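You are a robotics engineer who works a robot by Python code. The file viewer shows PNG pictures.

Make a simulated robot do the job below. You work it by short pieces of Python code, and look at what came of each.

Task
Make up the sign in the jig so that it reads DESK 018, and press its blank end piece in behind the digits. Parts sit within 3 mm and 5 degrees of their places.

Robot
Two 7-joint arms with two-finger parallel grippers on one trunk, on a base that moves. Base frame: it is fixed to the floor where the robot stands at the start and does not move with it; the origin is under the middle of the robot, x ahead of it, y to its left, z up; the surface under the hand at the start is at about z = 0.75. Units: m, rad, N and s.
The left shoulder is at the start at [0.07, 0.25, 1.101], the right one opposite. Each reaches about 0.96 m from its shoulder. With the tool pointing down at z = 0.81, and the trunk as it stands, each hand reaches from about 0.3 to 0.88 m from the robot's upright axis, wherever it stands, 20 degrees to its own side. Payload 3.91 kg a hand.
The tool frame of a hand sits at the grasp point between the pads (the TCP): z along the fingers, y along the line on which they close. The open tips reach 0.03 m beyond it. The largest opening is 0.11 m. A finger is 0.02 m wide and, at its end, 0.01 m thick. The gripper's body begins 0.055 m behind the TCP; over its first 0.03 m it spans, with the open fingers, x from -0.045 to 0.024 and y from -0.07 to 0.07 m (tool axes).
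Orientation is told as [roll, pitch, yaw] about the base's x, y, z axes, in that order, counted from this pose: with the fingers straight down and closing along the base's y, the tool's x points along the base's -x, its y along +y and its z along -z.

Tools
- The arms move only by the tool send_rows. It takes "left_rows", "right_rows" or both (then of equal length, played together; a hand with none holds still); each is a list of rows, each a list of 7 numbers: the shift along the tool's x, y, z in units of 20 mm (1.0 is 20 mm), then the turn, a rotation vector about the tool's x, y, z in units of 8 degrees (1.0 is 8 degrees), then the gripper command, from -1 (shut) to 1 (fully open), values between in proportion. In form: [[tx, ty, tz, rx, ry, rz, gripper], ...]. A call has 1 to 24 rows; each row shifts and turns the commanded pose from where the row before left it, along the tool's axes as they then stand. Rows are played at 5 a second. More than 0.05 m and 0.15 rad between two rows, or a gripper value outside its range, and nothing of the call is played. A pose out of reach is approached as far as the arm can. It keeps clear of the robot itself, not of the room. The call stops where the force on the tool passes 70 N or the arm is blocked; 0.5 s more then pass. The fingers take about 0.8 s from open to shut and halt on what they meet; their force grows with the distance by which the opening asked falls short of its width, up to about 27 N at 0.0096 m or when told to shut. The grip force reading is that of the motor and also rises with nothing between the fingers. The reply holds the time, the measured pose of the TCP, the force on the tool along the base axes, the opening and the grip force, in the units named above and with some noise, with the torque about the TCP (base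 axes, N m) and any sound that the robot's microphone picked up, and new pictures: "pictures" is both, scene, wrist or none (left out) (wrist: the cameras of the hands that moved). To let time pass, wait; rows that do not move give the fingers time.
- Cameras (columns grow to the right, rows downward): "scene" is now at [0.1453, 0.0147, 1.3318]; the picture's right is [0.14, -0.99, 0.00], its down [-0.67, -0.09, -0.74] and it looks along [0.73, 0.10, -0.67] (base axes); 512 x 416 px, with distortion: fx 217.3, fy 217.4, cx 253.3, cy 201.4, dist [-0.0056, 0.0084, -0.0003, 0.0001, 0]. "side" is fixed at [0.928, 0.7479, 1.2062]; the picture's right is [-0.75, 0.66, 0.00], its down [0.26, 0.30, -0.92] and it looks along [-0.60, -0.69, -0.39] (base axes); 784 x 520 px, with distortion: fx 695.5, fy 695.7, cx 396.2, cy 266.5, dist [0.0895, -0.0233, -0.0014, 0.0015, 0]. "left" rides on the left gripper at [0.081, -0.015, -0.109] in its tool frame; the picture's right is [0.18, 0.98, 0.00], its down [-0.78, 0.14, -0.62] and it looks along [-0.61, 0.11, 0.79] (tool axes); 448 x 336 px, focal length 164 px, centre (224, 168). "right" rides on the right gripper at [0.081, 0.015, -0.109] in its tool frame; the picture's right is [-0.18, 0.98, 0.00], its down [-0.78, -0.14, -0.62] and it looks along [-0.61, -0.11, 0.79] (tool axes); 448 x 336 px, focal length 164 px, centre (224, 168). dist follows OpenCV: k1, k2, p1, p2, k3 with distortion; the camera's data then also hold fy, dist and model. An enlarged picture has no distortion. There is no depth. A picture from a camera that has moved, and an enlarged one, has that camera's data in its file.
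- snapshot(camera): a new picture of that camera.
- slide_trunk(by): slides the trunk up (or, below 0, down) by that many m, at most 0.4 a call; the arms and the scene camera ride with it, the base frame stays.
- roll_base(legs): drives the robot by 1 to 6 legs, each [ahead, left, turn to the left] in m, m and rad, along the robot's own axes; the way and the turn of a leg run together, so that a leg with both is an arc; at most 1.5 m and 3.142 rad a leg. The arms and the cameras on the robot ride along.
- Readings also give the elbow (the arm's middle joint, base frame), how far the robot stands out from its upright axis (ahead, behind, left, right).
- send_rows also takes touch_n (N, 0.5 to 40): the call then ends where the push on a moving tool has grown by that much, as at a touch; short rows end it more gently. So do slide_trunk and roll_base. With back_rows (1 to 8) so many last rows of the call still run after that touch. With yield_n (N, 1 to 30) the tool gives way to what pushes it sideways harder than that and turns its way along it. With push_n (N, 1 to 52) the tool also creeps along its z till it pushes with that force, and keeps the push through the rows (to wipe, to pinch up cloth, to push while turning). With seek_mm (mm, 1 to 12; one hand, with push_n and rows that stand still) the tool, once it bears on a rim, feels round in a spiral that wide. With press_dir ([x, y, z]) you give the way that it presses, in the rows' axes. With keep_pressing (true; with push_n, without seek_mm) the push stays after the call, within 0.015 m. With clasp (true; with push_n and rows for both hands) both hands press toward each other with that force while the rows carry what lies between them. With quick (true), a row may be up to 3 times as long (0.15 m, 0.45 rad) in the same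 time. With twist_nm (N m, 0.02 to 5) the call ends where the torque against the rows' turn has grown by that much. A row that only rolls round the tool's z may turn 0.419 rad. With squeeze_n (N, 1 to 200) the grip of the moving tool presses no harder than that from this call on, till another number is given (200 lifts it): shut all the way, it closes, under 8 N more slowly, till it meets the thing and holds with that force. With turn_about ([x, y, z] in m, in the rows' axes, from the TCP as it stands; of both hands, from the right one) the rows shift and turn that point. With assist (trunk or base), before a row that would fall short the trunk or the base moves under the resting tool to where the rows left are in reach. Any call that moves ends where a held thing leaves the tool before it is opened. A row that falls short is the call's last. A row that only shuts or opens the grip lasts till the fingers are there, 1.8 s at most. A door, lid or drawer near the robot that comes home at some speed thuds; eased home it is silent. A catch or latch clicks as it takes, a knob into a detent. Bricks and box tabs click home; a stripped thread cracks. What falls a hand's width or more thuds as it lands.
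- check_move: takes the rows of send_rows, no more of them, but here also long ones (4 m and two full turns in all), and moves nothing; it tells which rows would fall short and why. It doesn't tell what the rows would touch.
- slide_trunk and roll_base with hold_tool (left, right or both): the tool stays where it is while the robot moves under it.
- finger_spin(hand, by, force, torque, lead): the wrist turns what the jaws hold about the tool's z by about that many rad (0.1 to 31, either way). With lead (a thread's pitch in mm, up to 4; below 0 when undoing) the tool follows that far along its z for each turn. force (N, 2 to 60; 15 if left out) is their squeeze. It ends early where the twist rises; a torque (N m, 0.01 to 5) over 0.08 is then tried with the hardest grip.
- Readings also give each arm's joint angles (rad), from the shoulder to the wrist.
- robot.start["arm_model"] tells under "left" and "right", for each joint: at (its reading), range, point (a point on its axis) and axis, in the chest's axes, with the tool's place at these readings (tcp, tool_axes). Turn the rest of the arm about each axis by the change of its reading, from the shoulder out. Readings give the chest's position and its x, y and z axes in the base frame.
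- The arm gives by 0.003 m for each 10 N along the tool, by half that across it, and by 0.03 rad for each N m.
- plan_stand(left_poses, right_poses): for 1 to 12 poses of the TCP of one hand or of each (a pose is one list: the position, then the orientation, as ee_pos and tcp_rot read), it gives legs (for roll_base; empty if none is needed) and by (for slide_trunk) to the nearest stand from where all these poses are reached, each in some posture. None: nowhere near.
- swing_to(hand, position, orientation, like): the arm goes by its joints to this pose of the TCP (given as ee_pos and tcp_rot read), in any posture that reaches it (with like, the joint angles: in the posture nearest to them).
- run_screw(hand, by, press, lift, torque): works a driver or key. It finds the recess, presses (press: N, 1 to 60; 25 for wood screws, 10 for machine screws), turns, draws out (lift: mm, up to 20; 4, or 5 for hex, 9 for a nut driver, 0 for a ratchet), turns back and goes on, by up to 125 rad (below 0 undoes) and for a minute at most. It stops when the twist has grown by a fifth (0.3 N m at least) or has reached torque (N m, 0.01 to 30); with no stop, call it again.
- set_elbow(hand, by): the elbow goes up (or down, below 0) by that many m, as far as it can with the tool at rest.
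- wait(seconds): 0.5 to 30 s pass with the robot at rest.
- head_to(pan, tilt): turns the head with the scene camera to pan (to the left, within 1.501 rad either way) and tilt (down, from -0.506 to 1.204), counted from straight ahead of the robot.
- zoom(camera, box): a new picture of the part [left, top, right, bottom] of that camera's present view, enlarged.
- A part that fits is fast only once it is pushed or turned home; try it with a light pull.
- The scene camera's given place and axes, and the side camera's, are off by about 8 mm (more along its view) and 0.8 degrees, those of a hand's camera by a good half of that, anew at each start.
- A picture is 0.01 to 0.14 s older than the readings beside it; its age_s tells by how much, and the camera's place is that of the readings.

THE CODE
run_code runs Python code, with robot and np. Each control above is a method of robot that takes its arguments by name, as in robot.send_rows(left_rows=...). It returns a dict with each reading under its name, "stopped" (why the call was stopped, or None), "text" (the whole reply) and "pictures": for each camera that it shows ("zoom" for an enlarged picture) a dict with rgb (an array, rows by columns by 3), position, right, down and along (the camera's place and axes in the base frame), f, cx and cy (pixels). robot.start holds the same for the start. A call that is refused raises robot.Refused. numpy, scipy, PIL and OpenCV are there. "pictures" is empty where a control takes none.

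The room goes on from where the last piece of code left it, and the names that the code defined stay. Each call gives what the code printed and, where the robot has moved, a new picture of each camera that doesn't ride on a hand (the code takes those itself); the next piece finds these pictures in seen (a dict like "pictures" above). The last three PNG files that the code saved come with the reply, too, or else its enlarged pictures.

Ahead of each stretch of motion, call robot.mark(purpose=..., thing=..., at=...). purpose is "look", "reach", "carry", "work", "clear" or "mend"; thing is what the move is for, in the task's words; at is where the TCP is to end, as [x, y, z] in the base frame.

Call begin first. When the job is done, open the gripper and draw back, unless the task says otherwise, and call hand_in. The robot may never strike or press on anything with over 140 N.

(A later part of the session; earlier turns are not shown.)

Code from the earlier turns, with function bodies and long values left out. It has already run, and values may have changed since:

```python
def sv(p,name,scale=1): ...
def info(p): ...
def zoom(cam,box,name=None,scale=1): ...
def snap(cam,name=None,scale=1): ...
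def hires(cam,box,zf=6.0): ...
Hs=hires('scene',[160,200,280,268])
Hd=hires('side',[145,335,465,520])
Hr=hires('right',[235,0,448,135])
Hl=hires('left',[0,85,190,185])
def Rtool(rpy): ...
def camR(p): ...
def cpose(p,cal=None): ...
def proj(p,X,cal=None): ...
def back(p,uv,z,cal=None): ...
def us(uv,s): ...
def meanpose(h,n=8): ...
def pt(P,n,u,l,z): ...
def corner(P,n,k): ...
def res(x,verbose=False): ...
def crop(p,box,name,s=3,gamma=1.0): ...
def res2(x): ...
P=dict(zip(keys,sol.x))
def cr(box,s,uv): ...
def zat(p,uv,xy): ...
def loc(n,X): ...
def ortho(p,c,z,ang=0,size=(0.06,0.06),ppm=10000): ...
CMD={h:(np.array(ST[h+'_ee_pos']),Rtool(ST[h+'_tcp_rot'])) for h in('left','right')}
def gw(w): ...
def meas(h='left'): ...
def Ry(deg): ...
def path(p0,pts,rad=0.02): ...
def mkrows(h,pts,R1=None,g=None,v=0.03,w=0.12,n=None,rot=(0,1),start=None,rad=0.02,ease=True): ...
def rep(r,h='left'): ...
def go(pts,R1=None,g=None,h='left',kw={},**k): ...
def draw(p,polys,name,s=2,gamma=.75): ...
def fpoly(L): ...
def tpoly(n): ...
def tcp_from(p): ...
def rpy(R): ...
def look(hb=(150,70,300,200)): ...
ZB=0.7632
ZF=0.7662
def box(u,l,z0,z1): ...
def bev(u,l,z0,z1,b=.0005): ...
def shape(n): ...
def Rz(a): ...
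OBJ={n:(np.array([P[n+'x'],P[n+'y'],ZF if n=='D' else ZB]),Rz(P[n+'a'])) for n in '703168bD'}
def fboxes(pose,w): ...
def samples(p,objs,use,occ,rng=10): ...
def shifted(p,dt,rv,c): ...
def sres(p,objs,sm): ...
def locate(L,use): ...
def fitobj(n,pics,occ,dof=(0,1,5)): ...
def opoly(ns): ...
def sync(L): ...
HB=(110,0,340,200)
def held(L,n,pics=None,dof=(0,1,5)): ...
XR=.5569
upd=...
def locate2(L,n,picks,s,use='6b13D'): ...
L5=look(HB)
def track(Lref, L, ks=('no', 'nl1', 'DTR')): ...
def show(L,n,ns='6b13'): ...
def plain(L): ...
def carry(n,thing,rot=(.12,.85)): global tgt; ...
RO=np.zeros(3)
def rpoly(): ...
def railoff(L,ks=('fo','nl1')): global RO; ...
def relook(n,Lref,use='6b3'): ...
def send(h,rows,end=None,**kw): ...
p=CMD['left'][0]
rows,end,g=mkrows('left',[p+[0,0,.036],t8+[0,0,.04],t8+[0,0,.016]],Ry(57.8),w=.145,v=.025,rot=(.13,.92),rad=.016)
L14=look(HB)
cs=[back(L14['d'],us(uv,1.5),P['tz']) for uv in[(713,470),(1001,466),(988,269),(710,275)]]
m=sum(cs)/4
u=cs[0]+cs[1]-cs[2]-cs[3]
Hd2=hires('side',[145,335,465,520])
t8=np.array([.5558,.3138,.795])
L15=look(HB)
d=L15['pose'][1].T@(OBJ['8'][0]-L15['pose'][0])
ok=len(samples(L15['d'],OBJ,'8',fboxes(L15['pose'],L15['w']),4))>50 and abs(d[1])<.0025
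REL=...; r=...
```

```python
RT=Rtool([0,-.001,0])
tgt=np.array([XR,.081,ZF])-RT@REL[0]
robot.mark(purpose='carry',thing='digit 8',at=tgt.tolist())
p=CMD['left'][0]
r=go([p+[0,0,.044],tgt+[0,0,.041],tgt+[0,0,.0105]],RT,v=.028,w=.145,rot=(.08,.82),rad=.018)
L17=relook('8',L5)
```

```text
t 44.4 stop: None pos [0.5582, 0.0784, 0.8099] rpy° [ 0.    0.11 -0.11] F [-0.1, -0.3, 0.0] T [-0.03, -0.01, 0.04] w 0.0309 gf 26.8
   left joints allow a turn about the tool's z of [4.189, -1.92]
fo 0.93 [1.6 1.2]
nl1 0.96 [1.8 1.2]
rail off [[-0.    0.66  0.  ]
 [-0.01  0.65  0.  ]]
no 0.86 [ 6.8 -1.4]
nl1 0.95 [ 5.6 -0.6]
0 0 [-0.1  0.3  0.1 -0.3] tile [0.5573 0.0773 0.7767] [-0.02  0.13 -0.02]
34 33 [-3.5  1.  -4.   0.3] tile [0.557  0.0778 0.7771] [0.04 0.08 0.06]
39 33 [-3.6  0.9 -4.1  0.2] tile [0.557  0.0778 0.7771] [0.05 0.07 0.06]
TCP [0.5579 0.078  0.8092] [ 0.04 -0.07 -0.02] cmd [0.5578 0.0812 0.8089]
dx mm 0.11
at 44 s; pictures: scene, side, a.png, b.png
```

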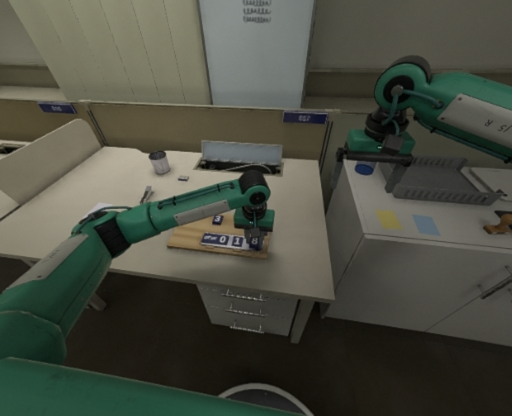

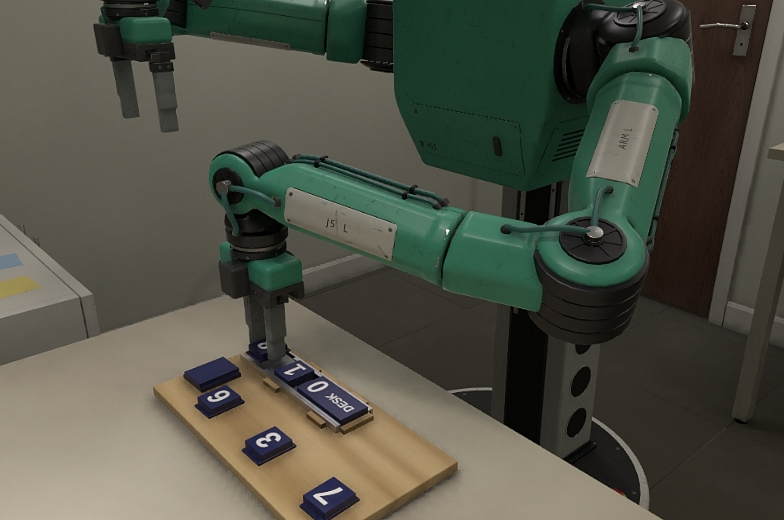

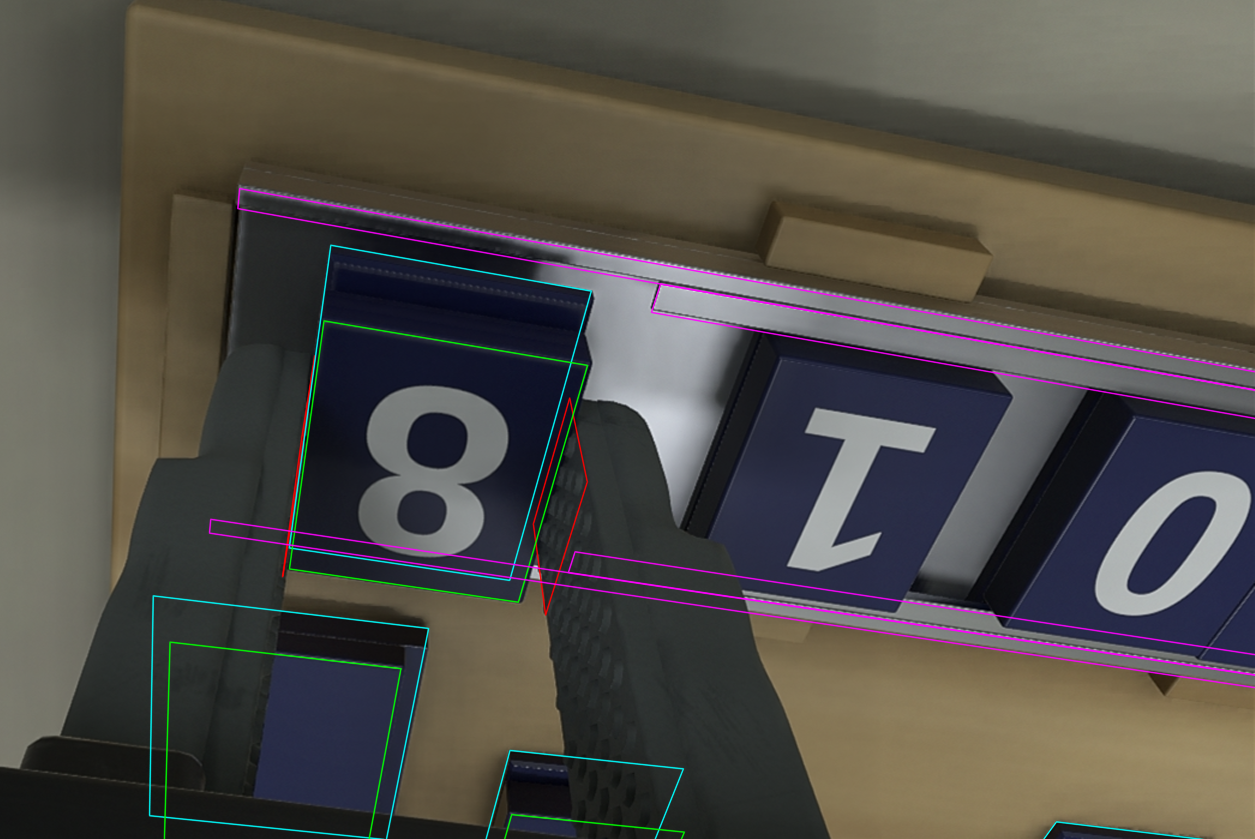

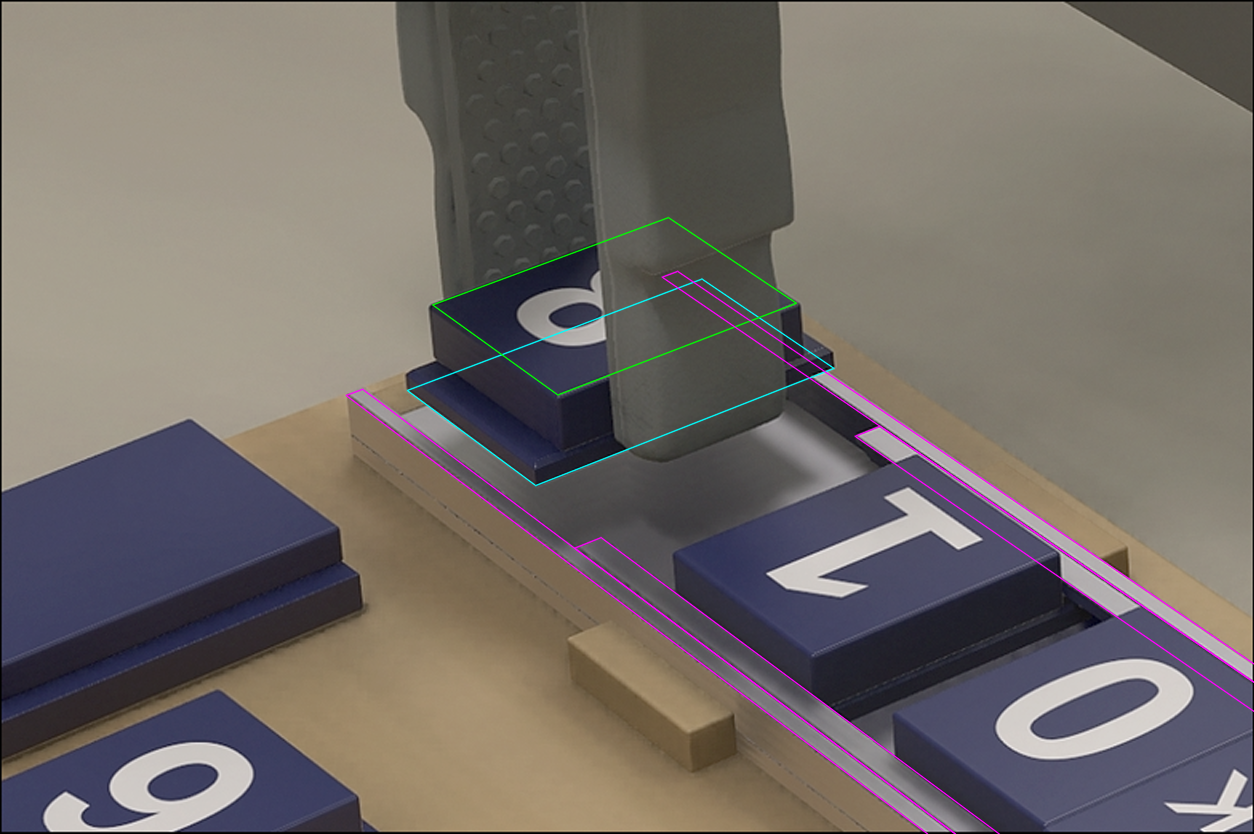

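```python
r=go([CMD['left'][0]+[-.0003,0,-.003],CMD['left'][0]+[-.0003,0,-.0123]],n=6,ease=False,kw=dict(touch_n=5))
L18=relook('8',L5)
if OBJ['8'][0][2]<ZF+.0011:
    robot.mark(purpose='work',thing='digit 8',at=[.5575,.102,.7985])
    r=go([CMD['left'][0]+[0.,.102-OBJ['8'][0][1],-.0003 if r['stopped'] else .0003]],n=5,ease=False,kw=dict(touch_n=8))
    L19=look(HB);plain(L19)
```

```text
t 46.3 stop: stopped in row 6 (left hand): the force on the tool changed by as much as was asked; the commanded pose now lies on the row's line, as far along as the tool got pos [0.5566, 0.0808, 0.7995] rpy° [0. 0. 0.] F [0.3, 0.2, 0.1] T [-0.04, 0.01, 0.0] w 0.0309 gf 27.0
   left joints allow a turn about the tool's z of [4.189, -1.92]
   stopped in row 6 (left hand) the force on the tool changed by as much as was asked; the commanded pose now lies on the row's line, as far along as the tool got
fo 0.93 [ 3.8 -0.6]
nl1 0.92 [3.6 0.4]
rail off [[-0.71  0.3   0.  ]
 [-0.46  0.62  0.  ]]
no 0.83 [10.6  0.4]
nl1 0.95 [8.4 1.4]
0 0 [-0.2  0.5  0.2 -0.5] tile [0.5565 0.0795 0.7663] [0.02 0.11 0.1 ]
20 14 [-2.9  4.  -4.   2.3] tile [0.5559 0.0799 0.7666] [0.06 0.14 0.13]
20 12 [-2.9  3.9 -3.9  2.9] tile [0.5559 0.0799 0.7665] [0.05 0.22 0.22]
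TCP [0.5569 0.0801 0.7986] [0.04 0.08 0.14] cmd [0.5576 0.0812 0.7992]
dx mm -0.46
t 47.8 stop: None pos [0.5577, 0.1018, 0.7985] rpy° [ 0.    0.   -0.11] F [-1.3, -0.4, 2.8] T [-0.03, 0.01, -0.05] w 0.0309 gf 26.7
   left joints allow a turn about the tool's z of [4.189, -1.92]
at 48 s; pictures: scene, side, a.png, b.png
```

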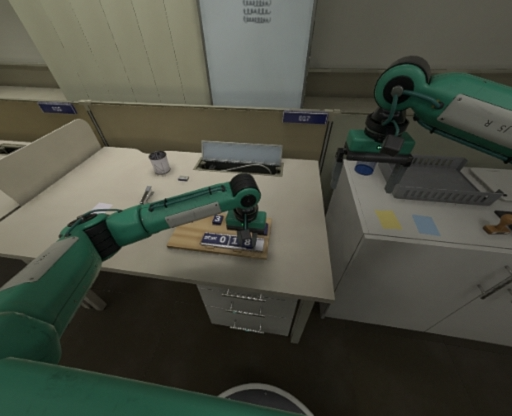

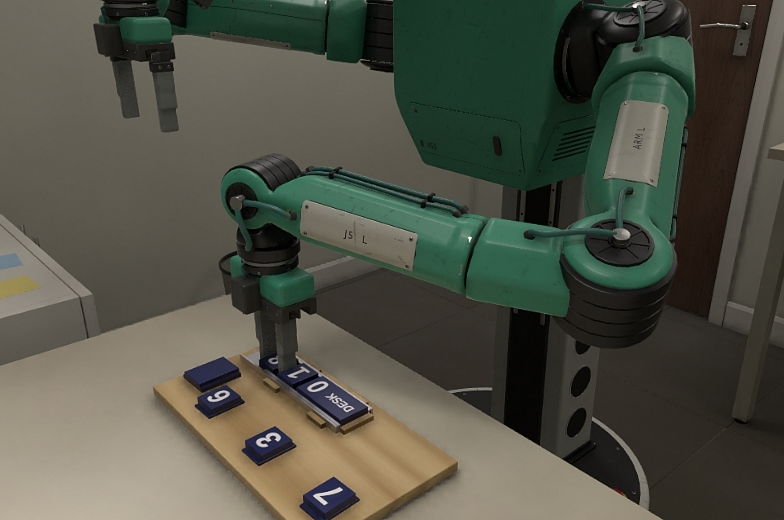

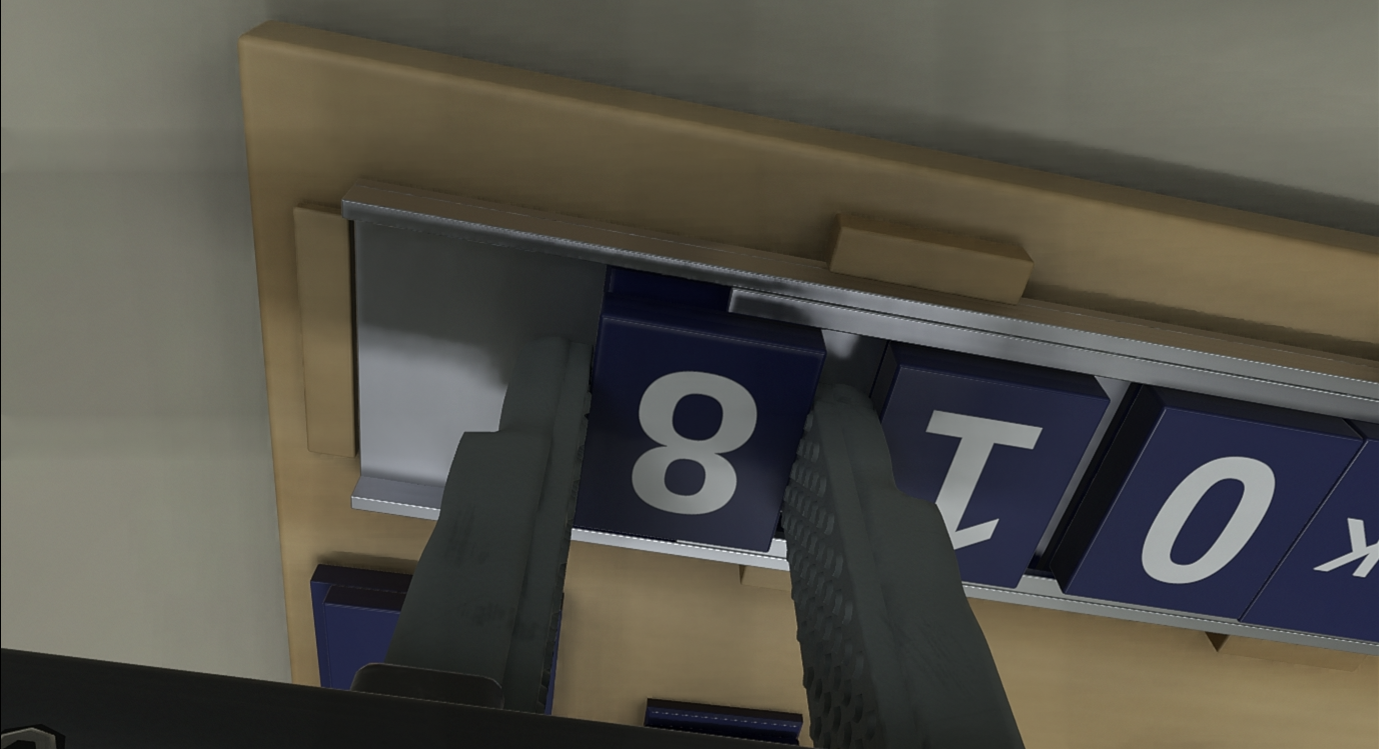

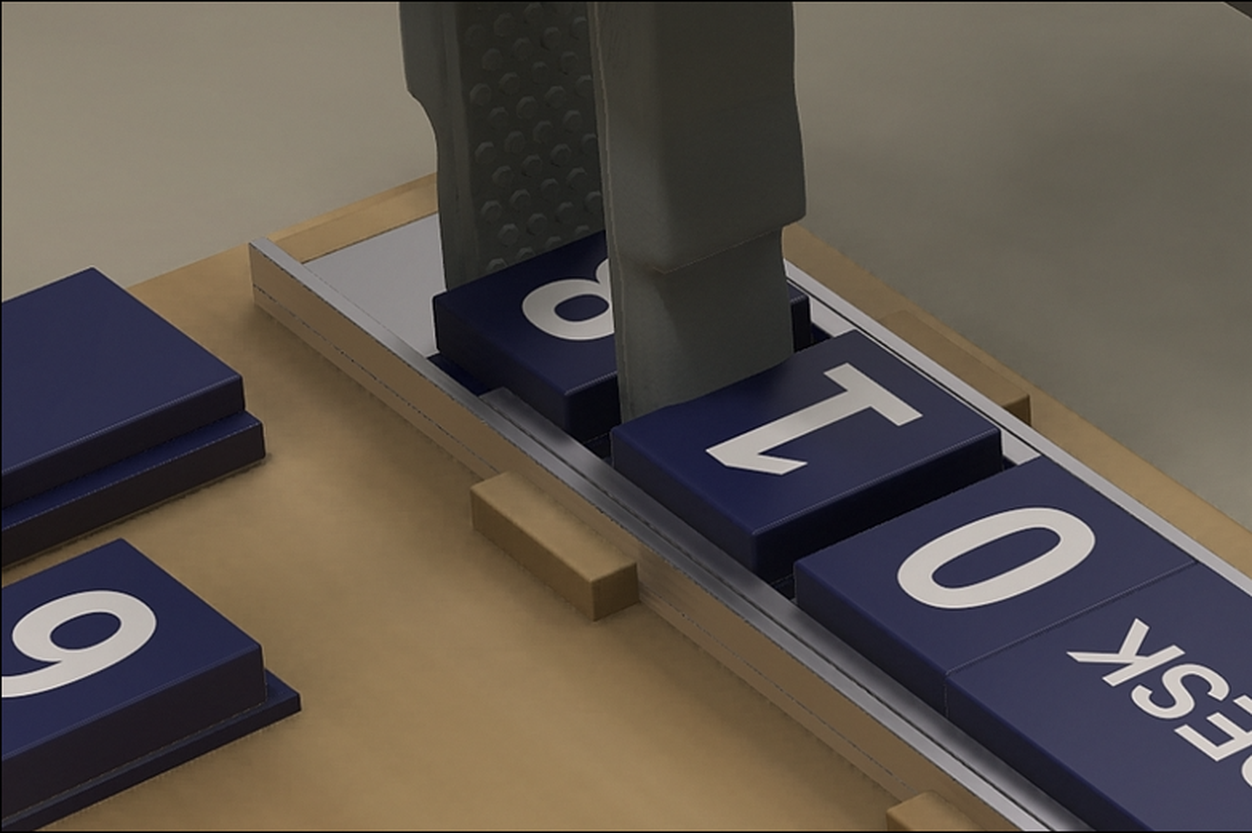

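```python
p=CMD['left'][0]
robot.mark(purpose='clear',thing='digit 8',at=(p+[0,0,.02]).tolist())
r=send('left',[[0,0,0,0,0,0,gw(.037)]],CMD['left'])
q=np.array([.5572,.052,.7992])
robot.mark(purpose='reach',thing='row of digits',at=q.tolist())
r=go([p+[0,0,.027],q+[0,0,.026],q],v=.014,rad=.012)
robot.mark(purpose='work',thing='row of digits',at=[.557,.074,.799])
r=go([q+[0,.027,0]],n=9,ease=False,kw=dict(touch_n=4))
L20=look(HB);plain(L20);print(CMD['left'][0])
```

```text
t 48.3 stop: None pos [0.5579, 0.1021, 0.7978] rpy° [ 0.    0.11 -0.11] F [0.4, 0.8, -0.3] T [0.04, 0.02, 0.0] w 0.0371 gf 0.0
   left_mean force [-0.27, -0.39, 0.9]
   right_mean force [-0.25, 0.24, -0.02]
   left joints allow a turn about the tool's z of [4.189, -1.92]
t 50.7 stop: None pos [0.5576, 0.0503, 0.7983] rpy° [ 0.    0.11 -0.11] F [0.1, -0.1, -0.1] T [0.01, 0.03, 0.01] w 0.0371 gf 0.1
   left joints allow a turn about the tool's z of [4.189, -1.92]
t 53.3 stop: stopped in row 9 (left hand): the force on the tool changed by as much as was asked; the commanded pose now lies on the row's line, as far along as the tool got pos [0.5577, 0.0741, 0.7986] rpy° [-0.11  0.11 -0.11] F [-0.3, -1.8, -0.5] T [-0.04, -0.02, -0.02] w 0.0367 gf 0.1
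   left joints allow a turn about the tool's z of [4.189, -1.92]
   stopped in row 9 (left hand) the force on the tool changed by as much as was asked; the commanded pose now lies on the row's line, as far along as the tool got
[0.5572 0.0753 0.7992]
at 53 s; pictures: scene, side, a.png, b.png
```

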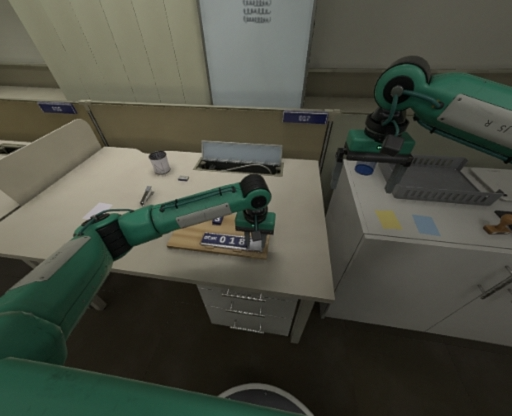

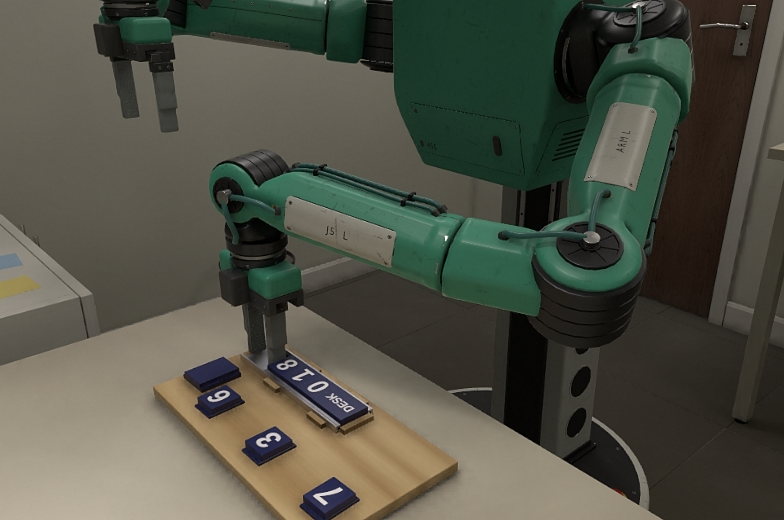

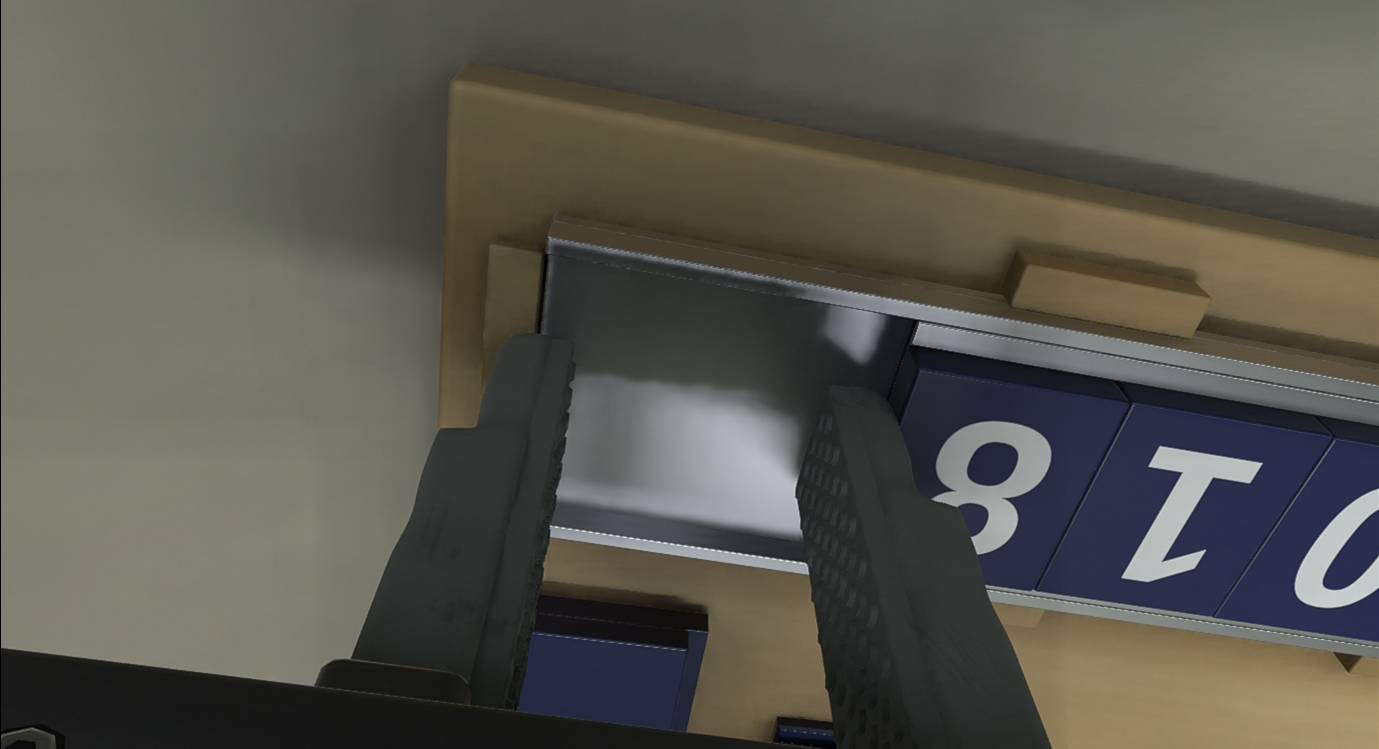

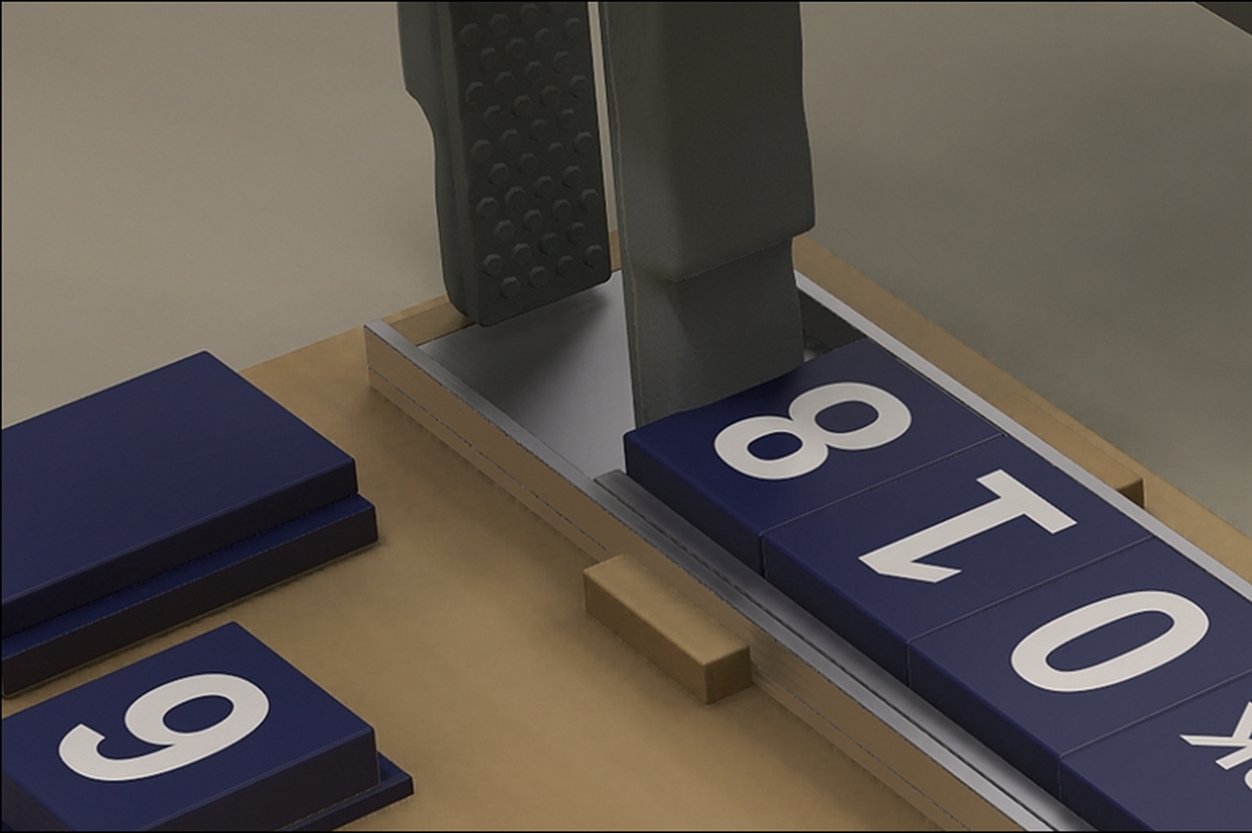

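```python
for n,y in(('0',.182),('1',.1503),('8',.1186)): OBJ[n]=(np.array([XR,y,ZF]),Rz(0))
p=CMD['left'][0]
tb=np.array([.6264,.0658,.8002])
robot.mark(purpose='reach',thing='blank end piece',at=[.6262,.0646,.8])
rows,end,g=mkrows('left',[p+[0,-.005,.003],p+[0,-.006,.028],tb+[0,0,.028],tb+[0,0,.010]],Ry(1.7),v=.015,rot=(.3,.9),rad=.012)
for q in rows[5:]: q[6]=gw(.046)
r=send('left',rows,end)
L21=look(HB);locate(L21,'6b');print(CMD['left'][0]);fitobj('b',[L21['hv'],L21['d']],fboxes(L21['pose'],L21['w']));fitobj('b',[Hd,Hs,Hr,Hl],[])
draw(L21['hv'],fpoly(L21)+opoly('6b8')+rpoly(),'a.png',1);draw(L21['d'],fpoly(L21)+opoly('b'),'b.png',1.5)
```

```text
t 55.8 stop: None pos [0.6268, 0.066, 0.8102] rpy° [ 0.23 -0.11  1.78] F [0.6, -0.6, -0.1] T [-0.04, 0.03, -0.01] w 0.0462 gf 0.0
   left joints allow a turn about the tool's z of [4.014, -2.094]
n 156 mad 0.28 shift mm [-1.4  -0.87  0.46] deg [-0.02  0.    0.01] TCP [0.6265 0.066  0.8095] [ 0.24 -0.17  1.7 ]
[0.6264 0.0658 0.8102]
b [118, 83] mad 0.28 [0.6262 0.0645 0.7632] [0.  0.  1.5]
b [102, 32, 63, 59] mad 0.93 [0.6264 0.0644 0.7632] [0.   0.   1.47]
at 56 s; pictures: scene, side, a.png, b.png
```

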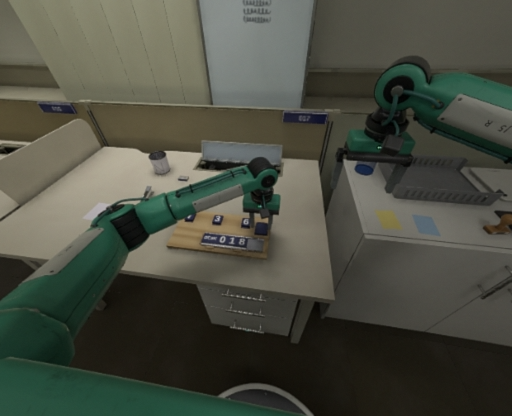

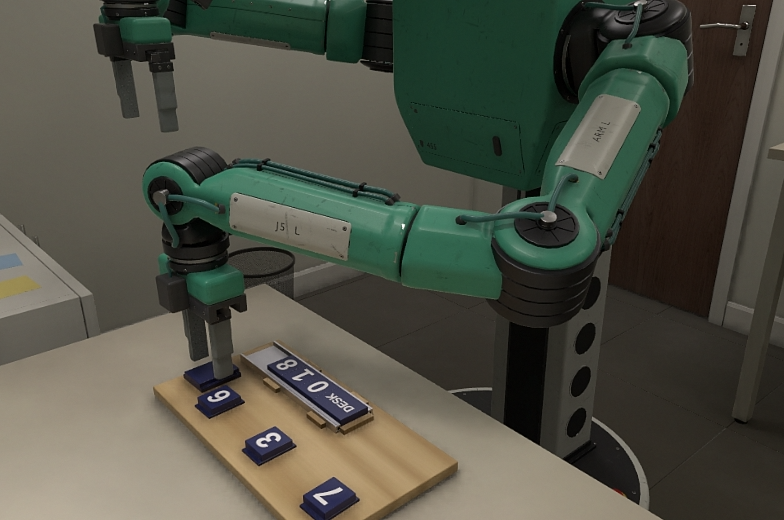

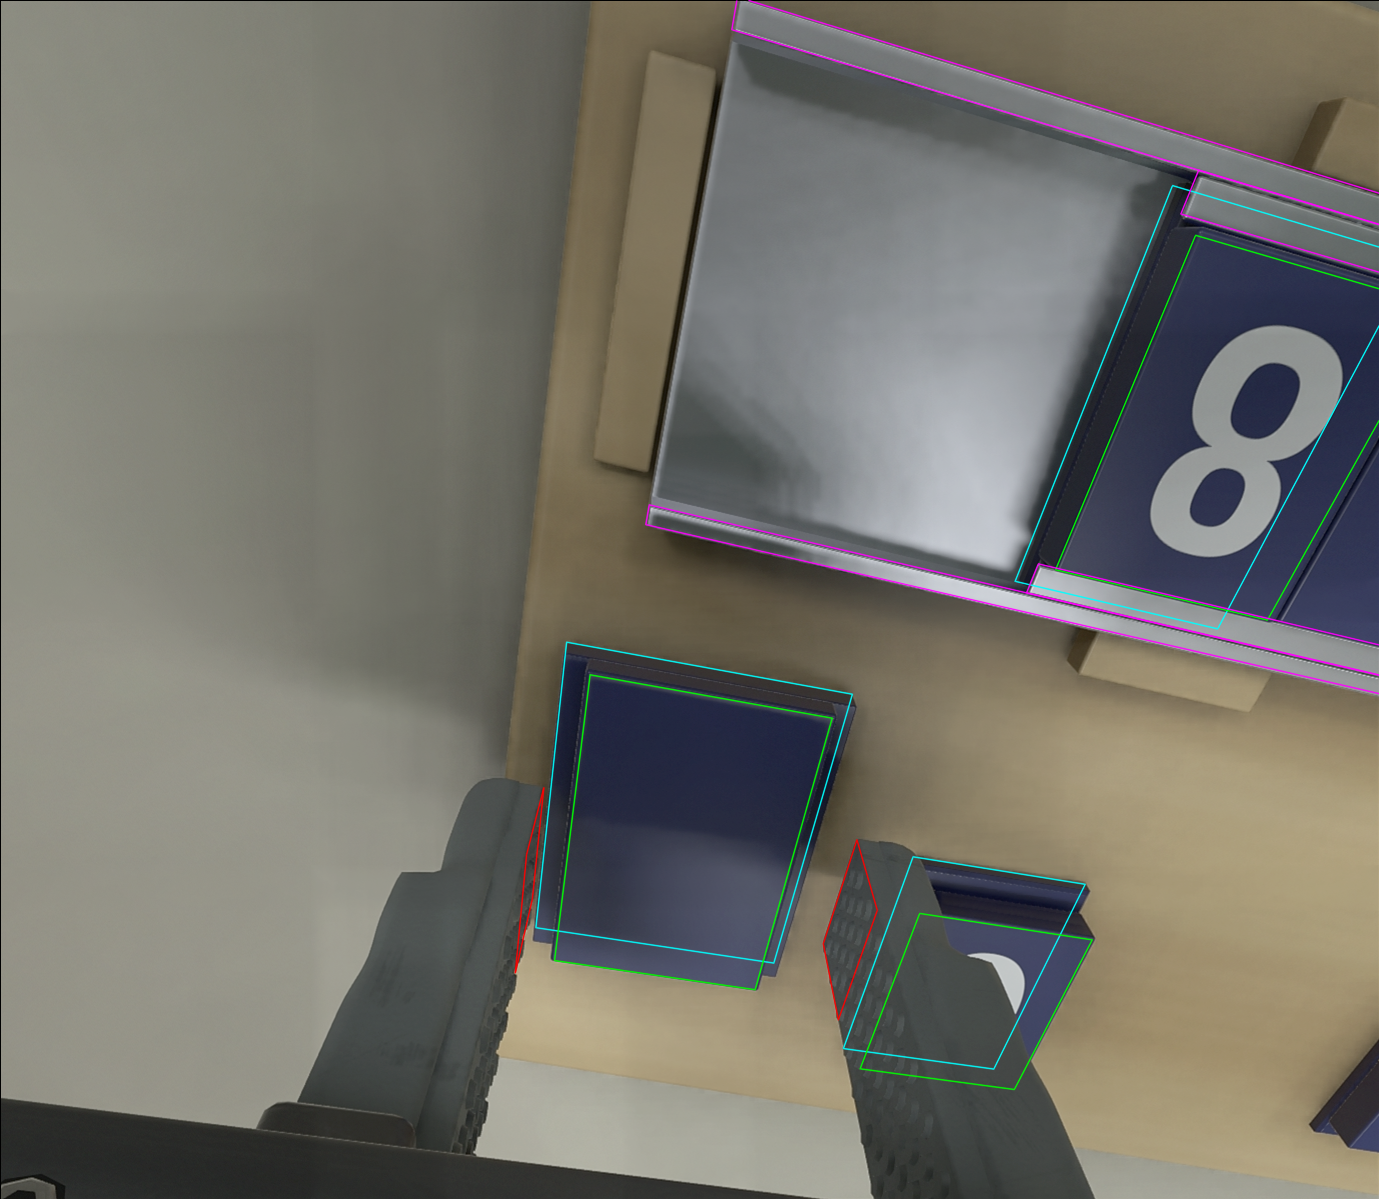

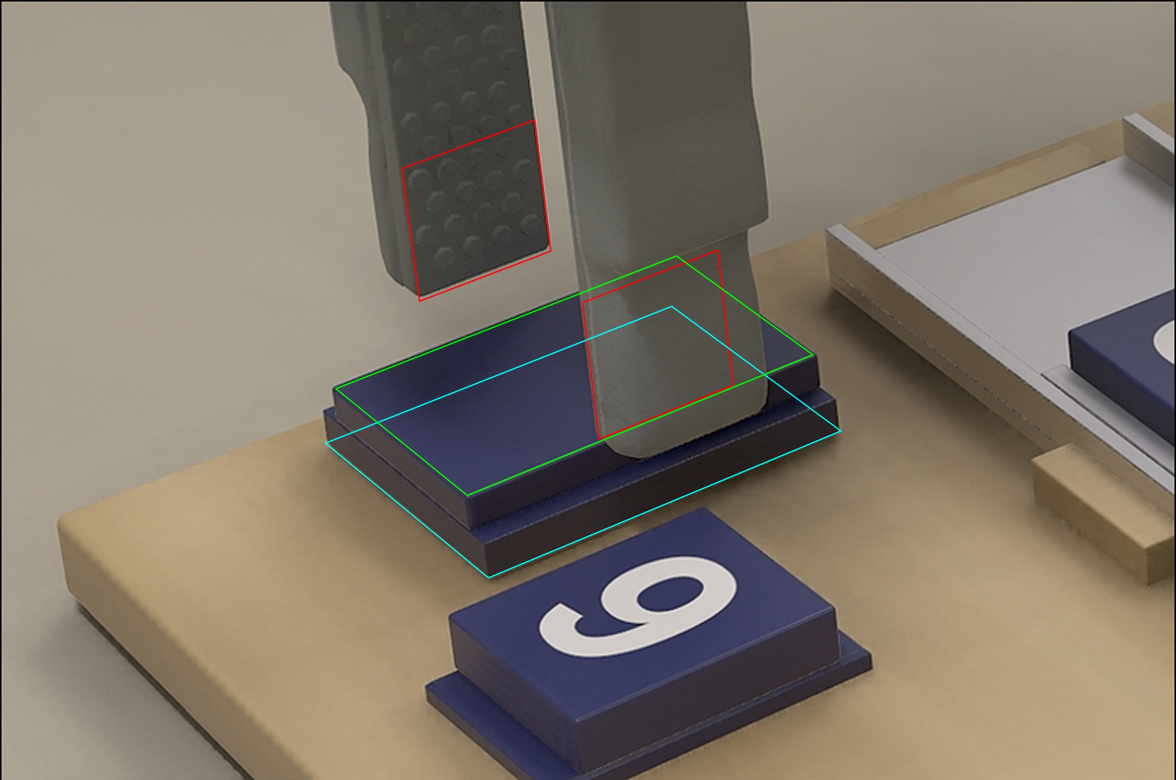

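```python
OBJ['b']=(np.array([.6262,.0645,ZB]),Rz(np.radians(1.5)))
r=go([CMD['left'][0]+[-.0002,-.0013,-.0102]],n=3,g=gw(.042),kw=dict(touch_n=4))
L22=look(HB);locate(L22,'6b');print(CMD['left'][0])
draw(L22['hv'],fpoly(L22)+opoly('6b8')+rpoly(),'a.png',1);draw(L22['d'],fpoly(L22),'b.png',2)
```

```text
t 56.7 stop: None pos [0.6265, 0.0642, 0.8001] rpy° [0.23 0.   1.78] F [-0.4, -0.1, 0.3] T [0.01, 0.0, 0.01] w 0.0422 gf 0.0
   left joints allow a turn about the tool's z of [4.014, -2.094]
n 149 mad 0.24 shift mm [-0.89 -0.16  0.33] deg [ 0.01 -0.   -0.15] TCP [0.627  0.0637 0.7996] [ 0.29 -0.07  1.55]
[0.6262 0.0645 0.8   ]
at 57 s; pictures: scene, side, a.png, b.png
```

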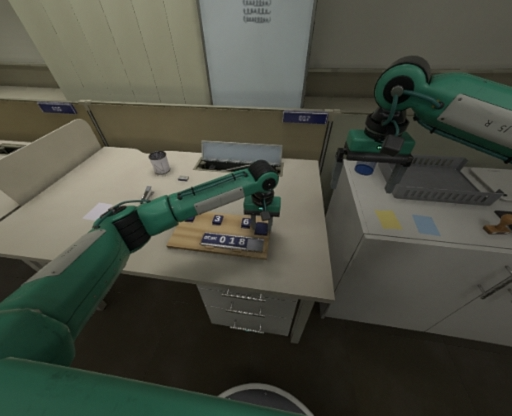

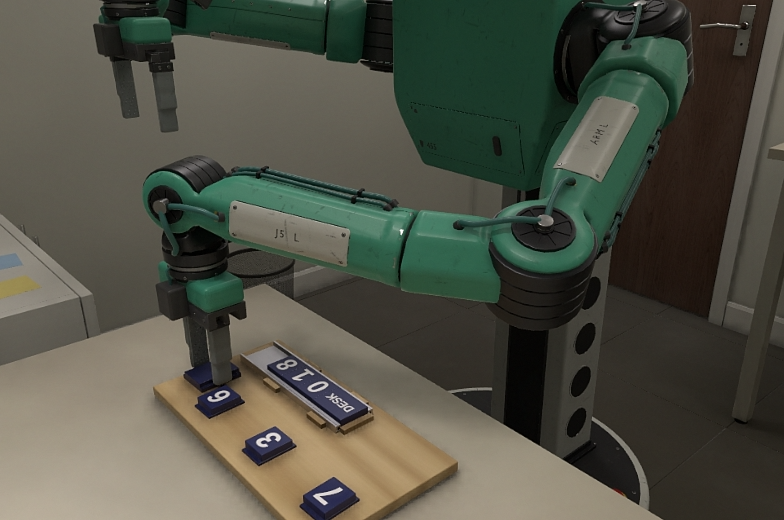

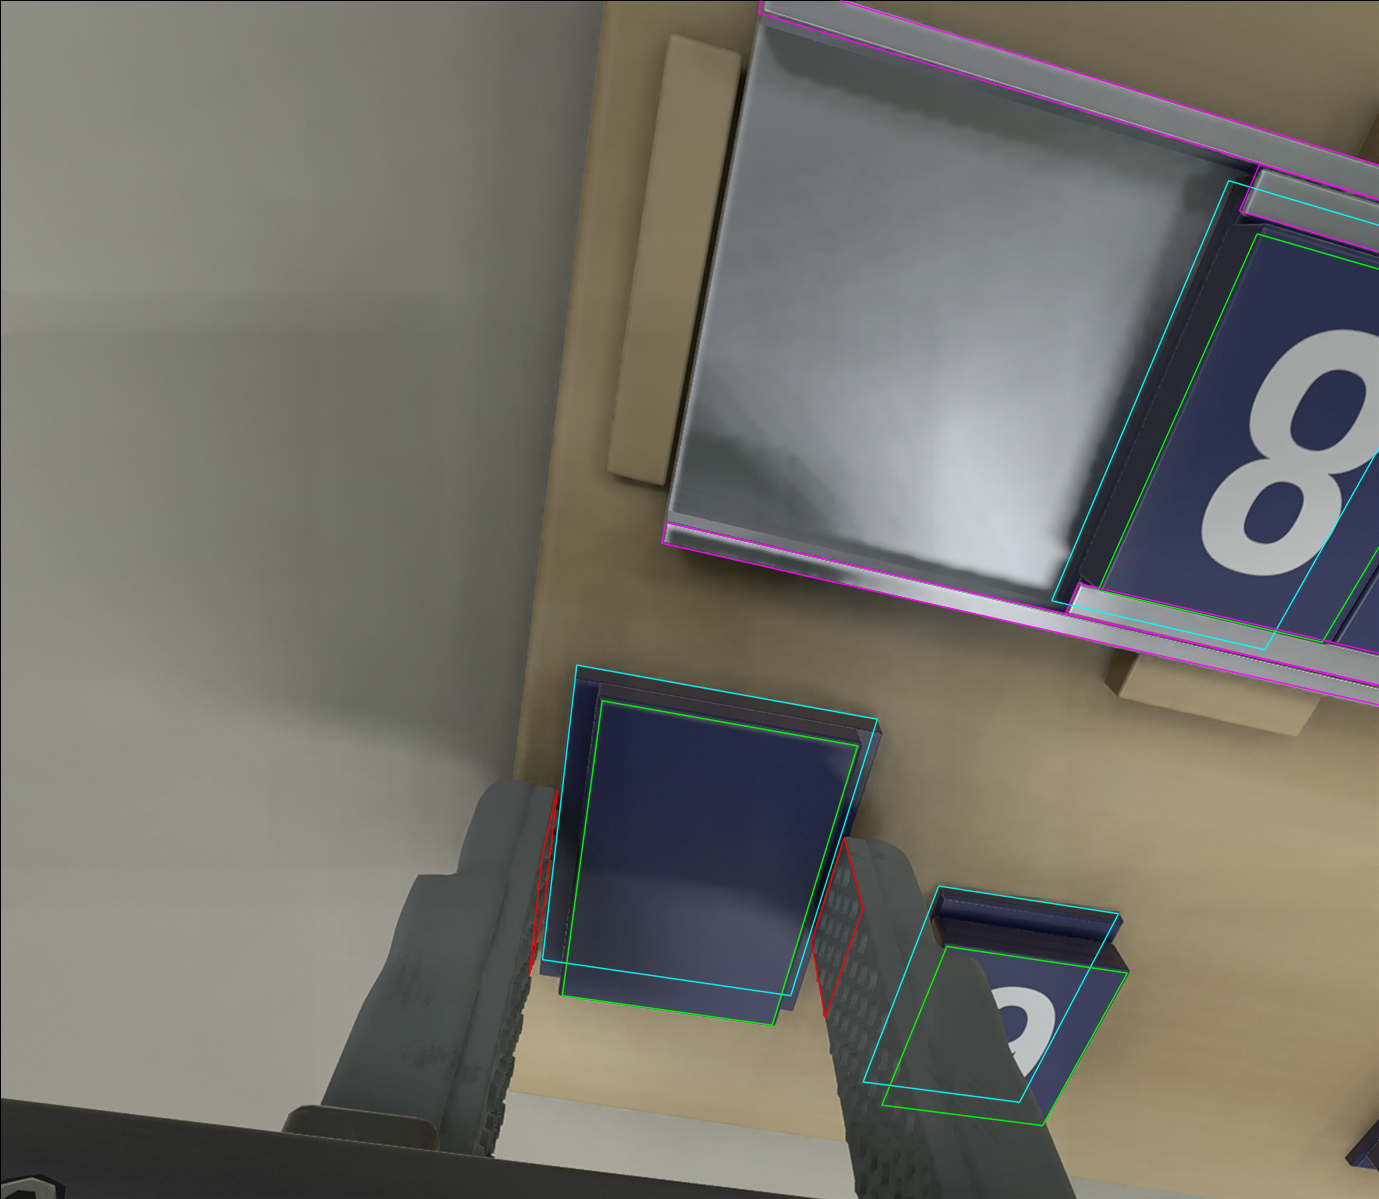

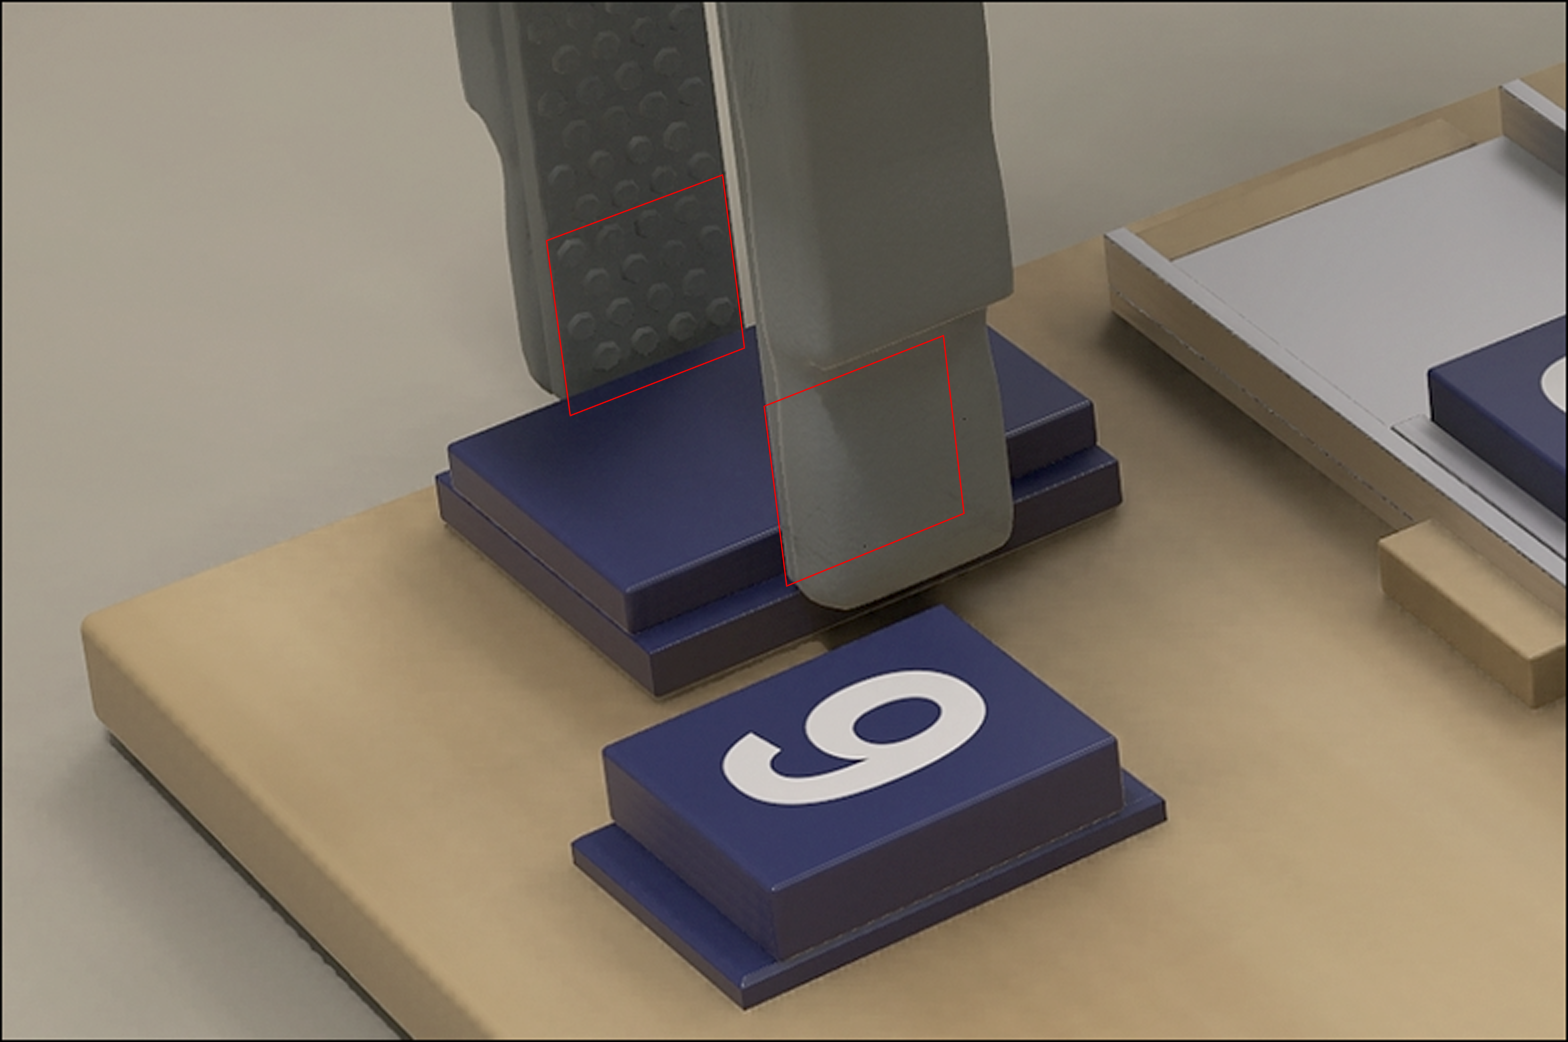

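```python
r=send('left',[[0,0,0,0,0,0,-1]],CMD['left'])
L23=look(HB);locate(L23,'6b');REL=held(L23,'b');locate(L23,'6b');REL=held(L23,'b')
railoff(dict(d=hires('side',[215,325,345,411])),('fo','ni'))
assert r['left_grasp_force']>10 and .032<r['left_grip_width']<.039
RT=Rtool([.002,0,np.radians(90)])
tgt=np.array([XR+RO[0]+.0003,.0762+.0012,ZF])-RT@REL[0]
p=CMD['left'][0]
rows,end,g=mkrows('left',[p+[0,0,.038],tgt+[0,0,.035],tgt+[0,0,.0145]],RT,v=.025,w=.147,rot=(.16,.93),rad=.016)
c=robot.check_move(left_rows=rows);print(len(rows),c['text'])
assert 'every row' in c['text']
robot.mark(purpose='carry',thing='blank end piece',at=tgt.tolist())
r=send('left',rows,end)
L24=look(HB);upd(L24,'b');L24['hv']=L24['h'];print(CMD['left'][0])
sv(L24['h'],'a.png',1.2);sv(L24['d'],'b.png',2)
```

```text
t 57.2 stop: None pos [0.6266, 0.064, 0.8003] rpy° [0.17 0.   1.78] F [0.5, -0.9, 2.2] T [-0.07, -0.04, 0.04] w 0.0358 gf 27.1
   left_mean force [-0.12, -0.04, 2.04]
   right_mean force [-0.03, -0.07, 0.25]
   left joints allow a turn about the tool's z of [4.014, -2.094]
n 146 mad 0.48 shift mm [-0.83  0.3  -0.5 ] deg [-0.52 -0.01 -0.66] TCP [0.627  0.0647 0.7994] [-0.38 -0.08  1.11]
b [92, 55] mad 0.48 [0.6263 0.0643 0.7632] [0.   0.   1.15]
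in tool [ 0.85 -0.1  36.25] [0.38 0.08 0.04]
n 146 mad 0.25 shift mm [-0.81  0.17 -0.47] deg [-0.45 -0.01 -0.65] TCP [0.6271 0.0645 0.7995] [-0.31 -0.08  1.12]
b [92, 60] mad 0.33 [0.6263 0.0642 0.7632] [0.   0.   1.12]
in tool [ 0.83 -0.13 36.29] [ 0.31  0.08 -0.01]
fo 0.83 [2.4 1.6]
ni 0.89 [2.6 1.4]
rail off [[-0.04  0.92  0.  ]
 [-0.09  0.9   0.  ]]
19 every row is in reach
t 61.3 stop: None pos [0.5567, 0.0779, 0.8164] rpy° [ 0.   -0.29 90.01] F [-1.0, 0.5, -0.1] T [0.02, 0.03, 0.01] w 0.0358 gf 27.0
   left joints allow a turn about the tool's z of [5.76, -0.349]
[0.55707357 0.07823043 0.81698522]
at 61 s; pictures: scene, side, a.png, b.png
```

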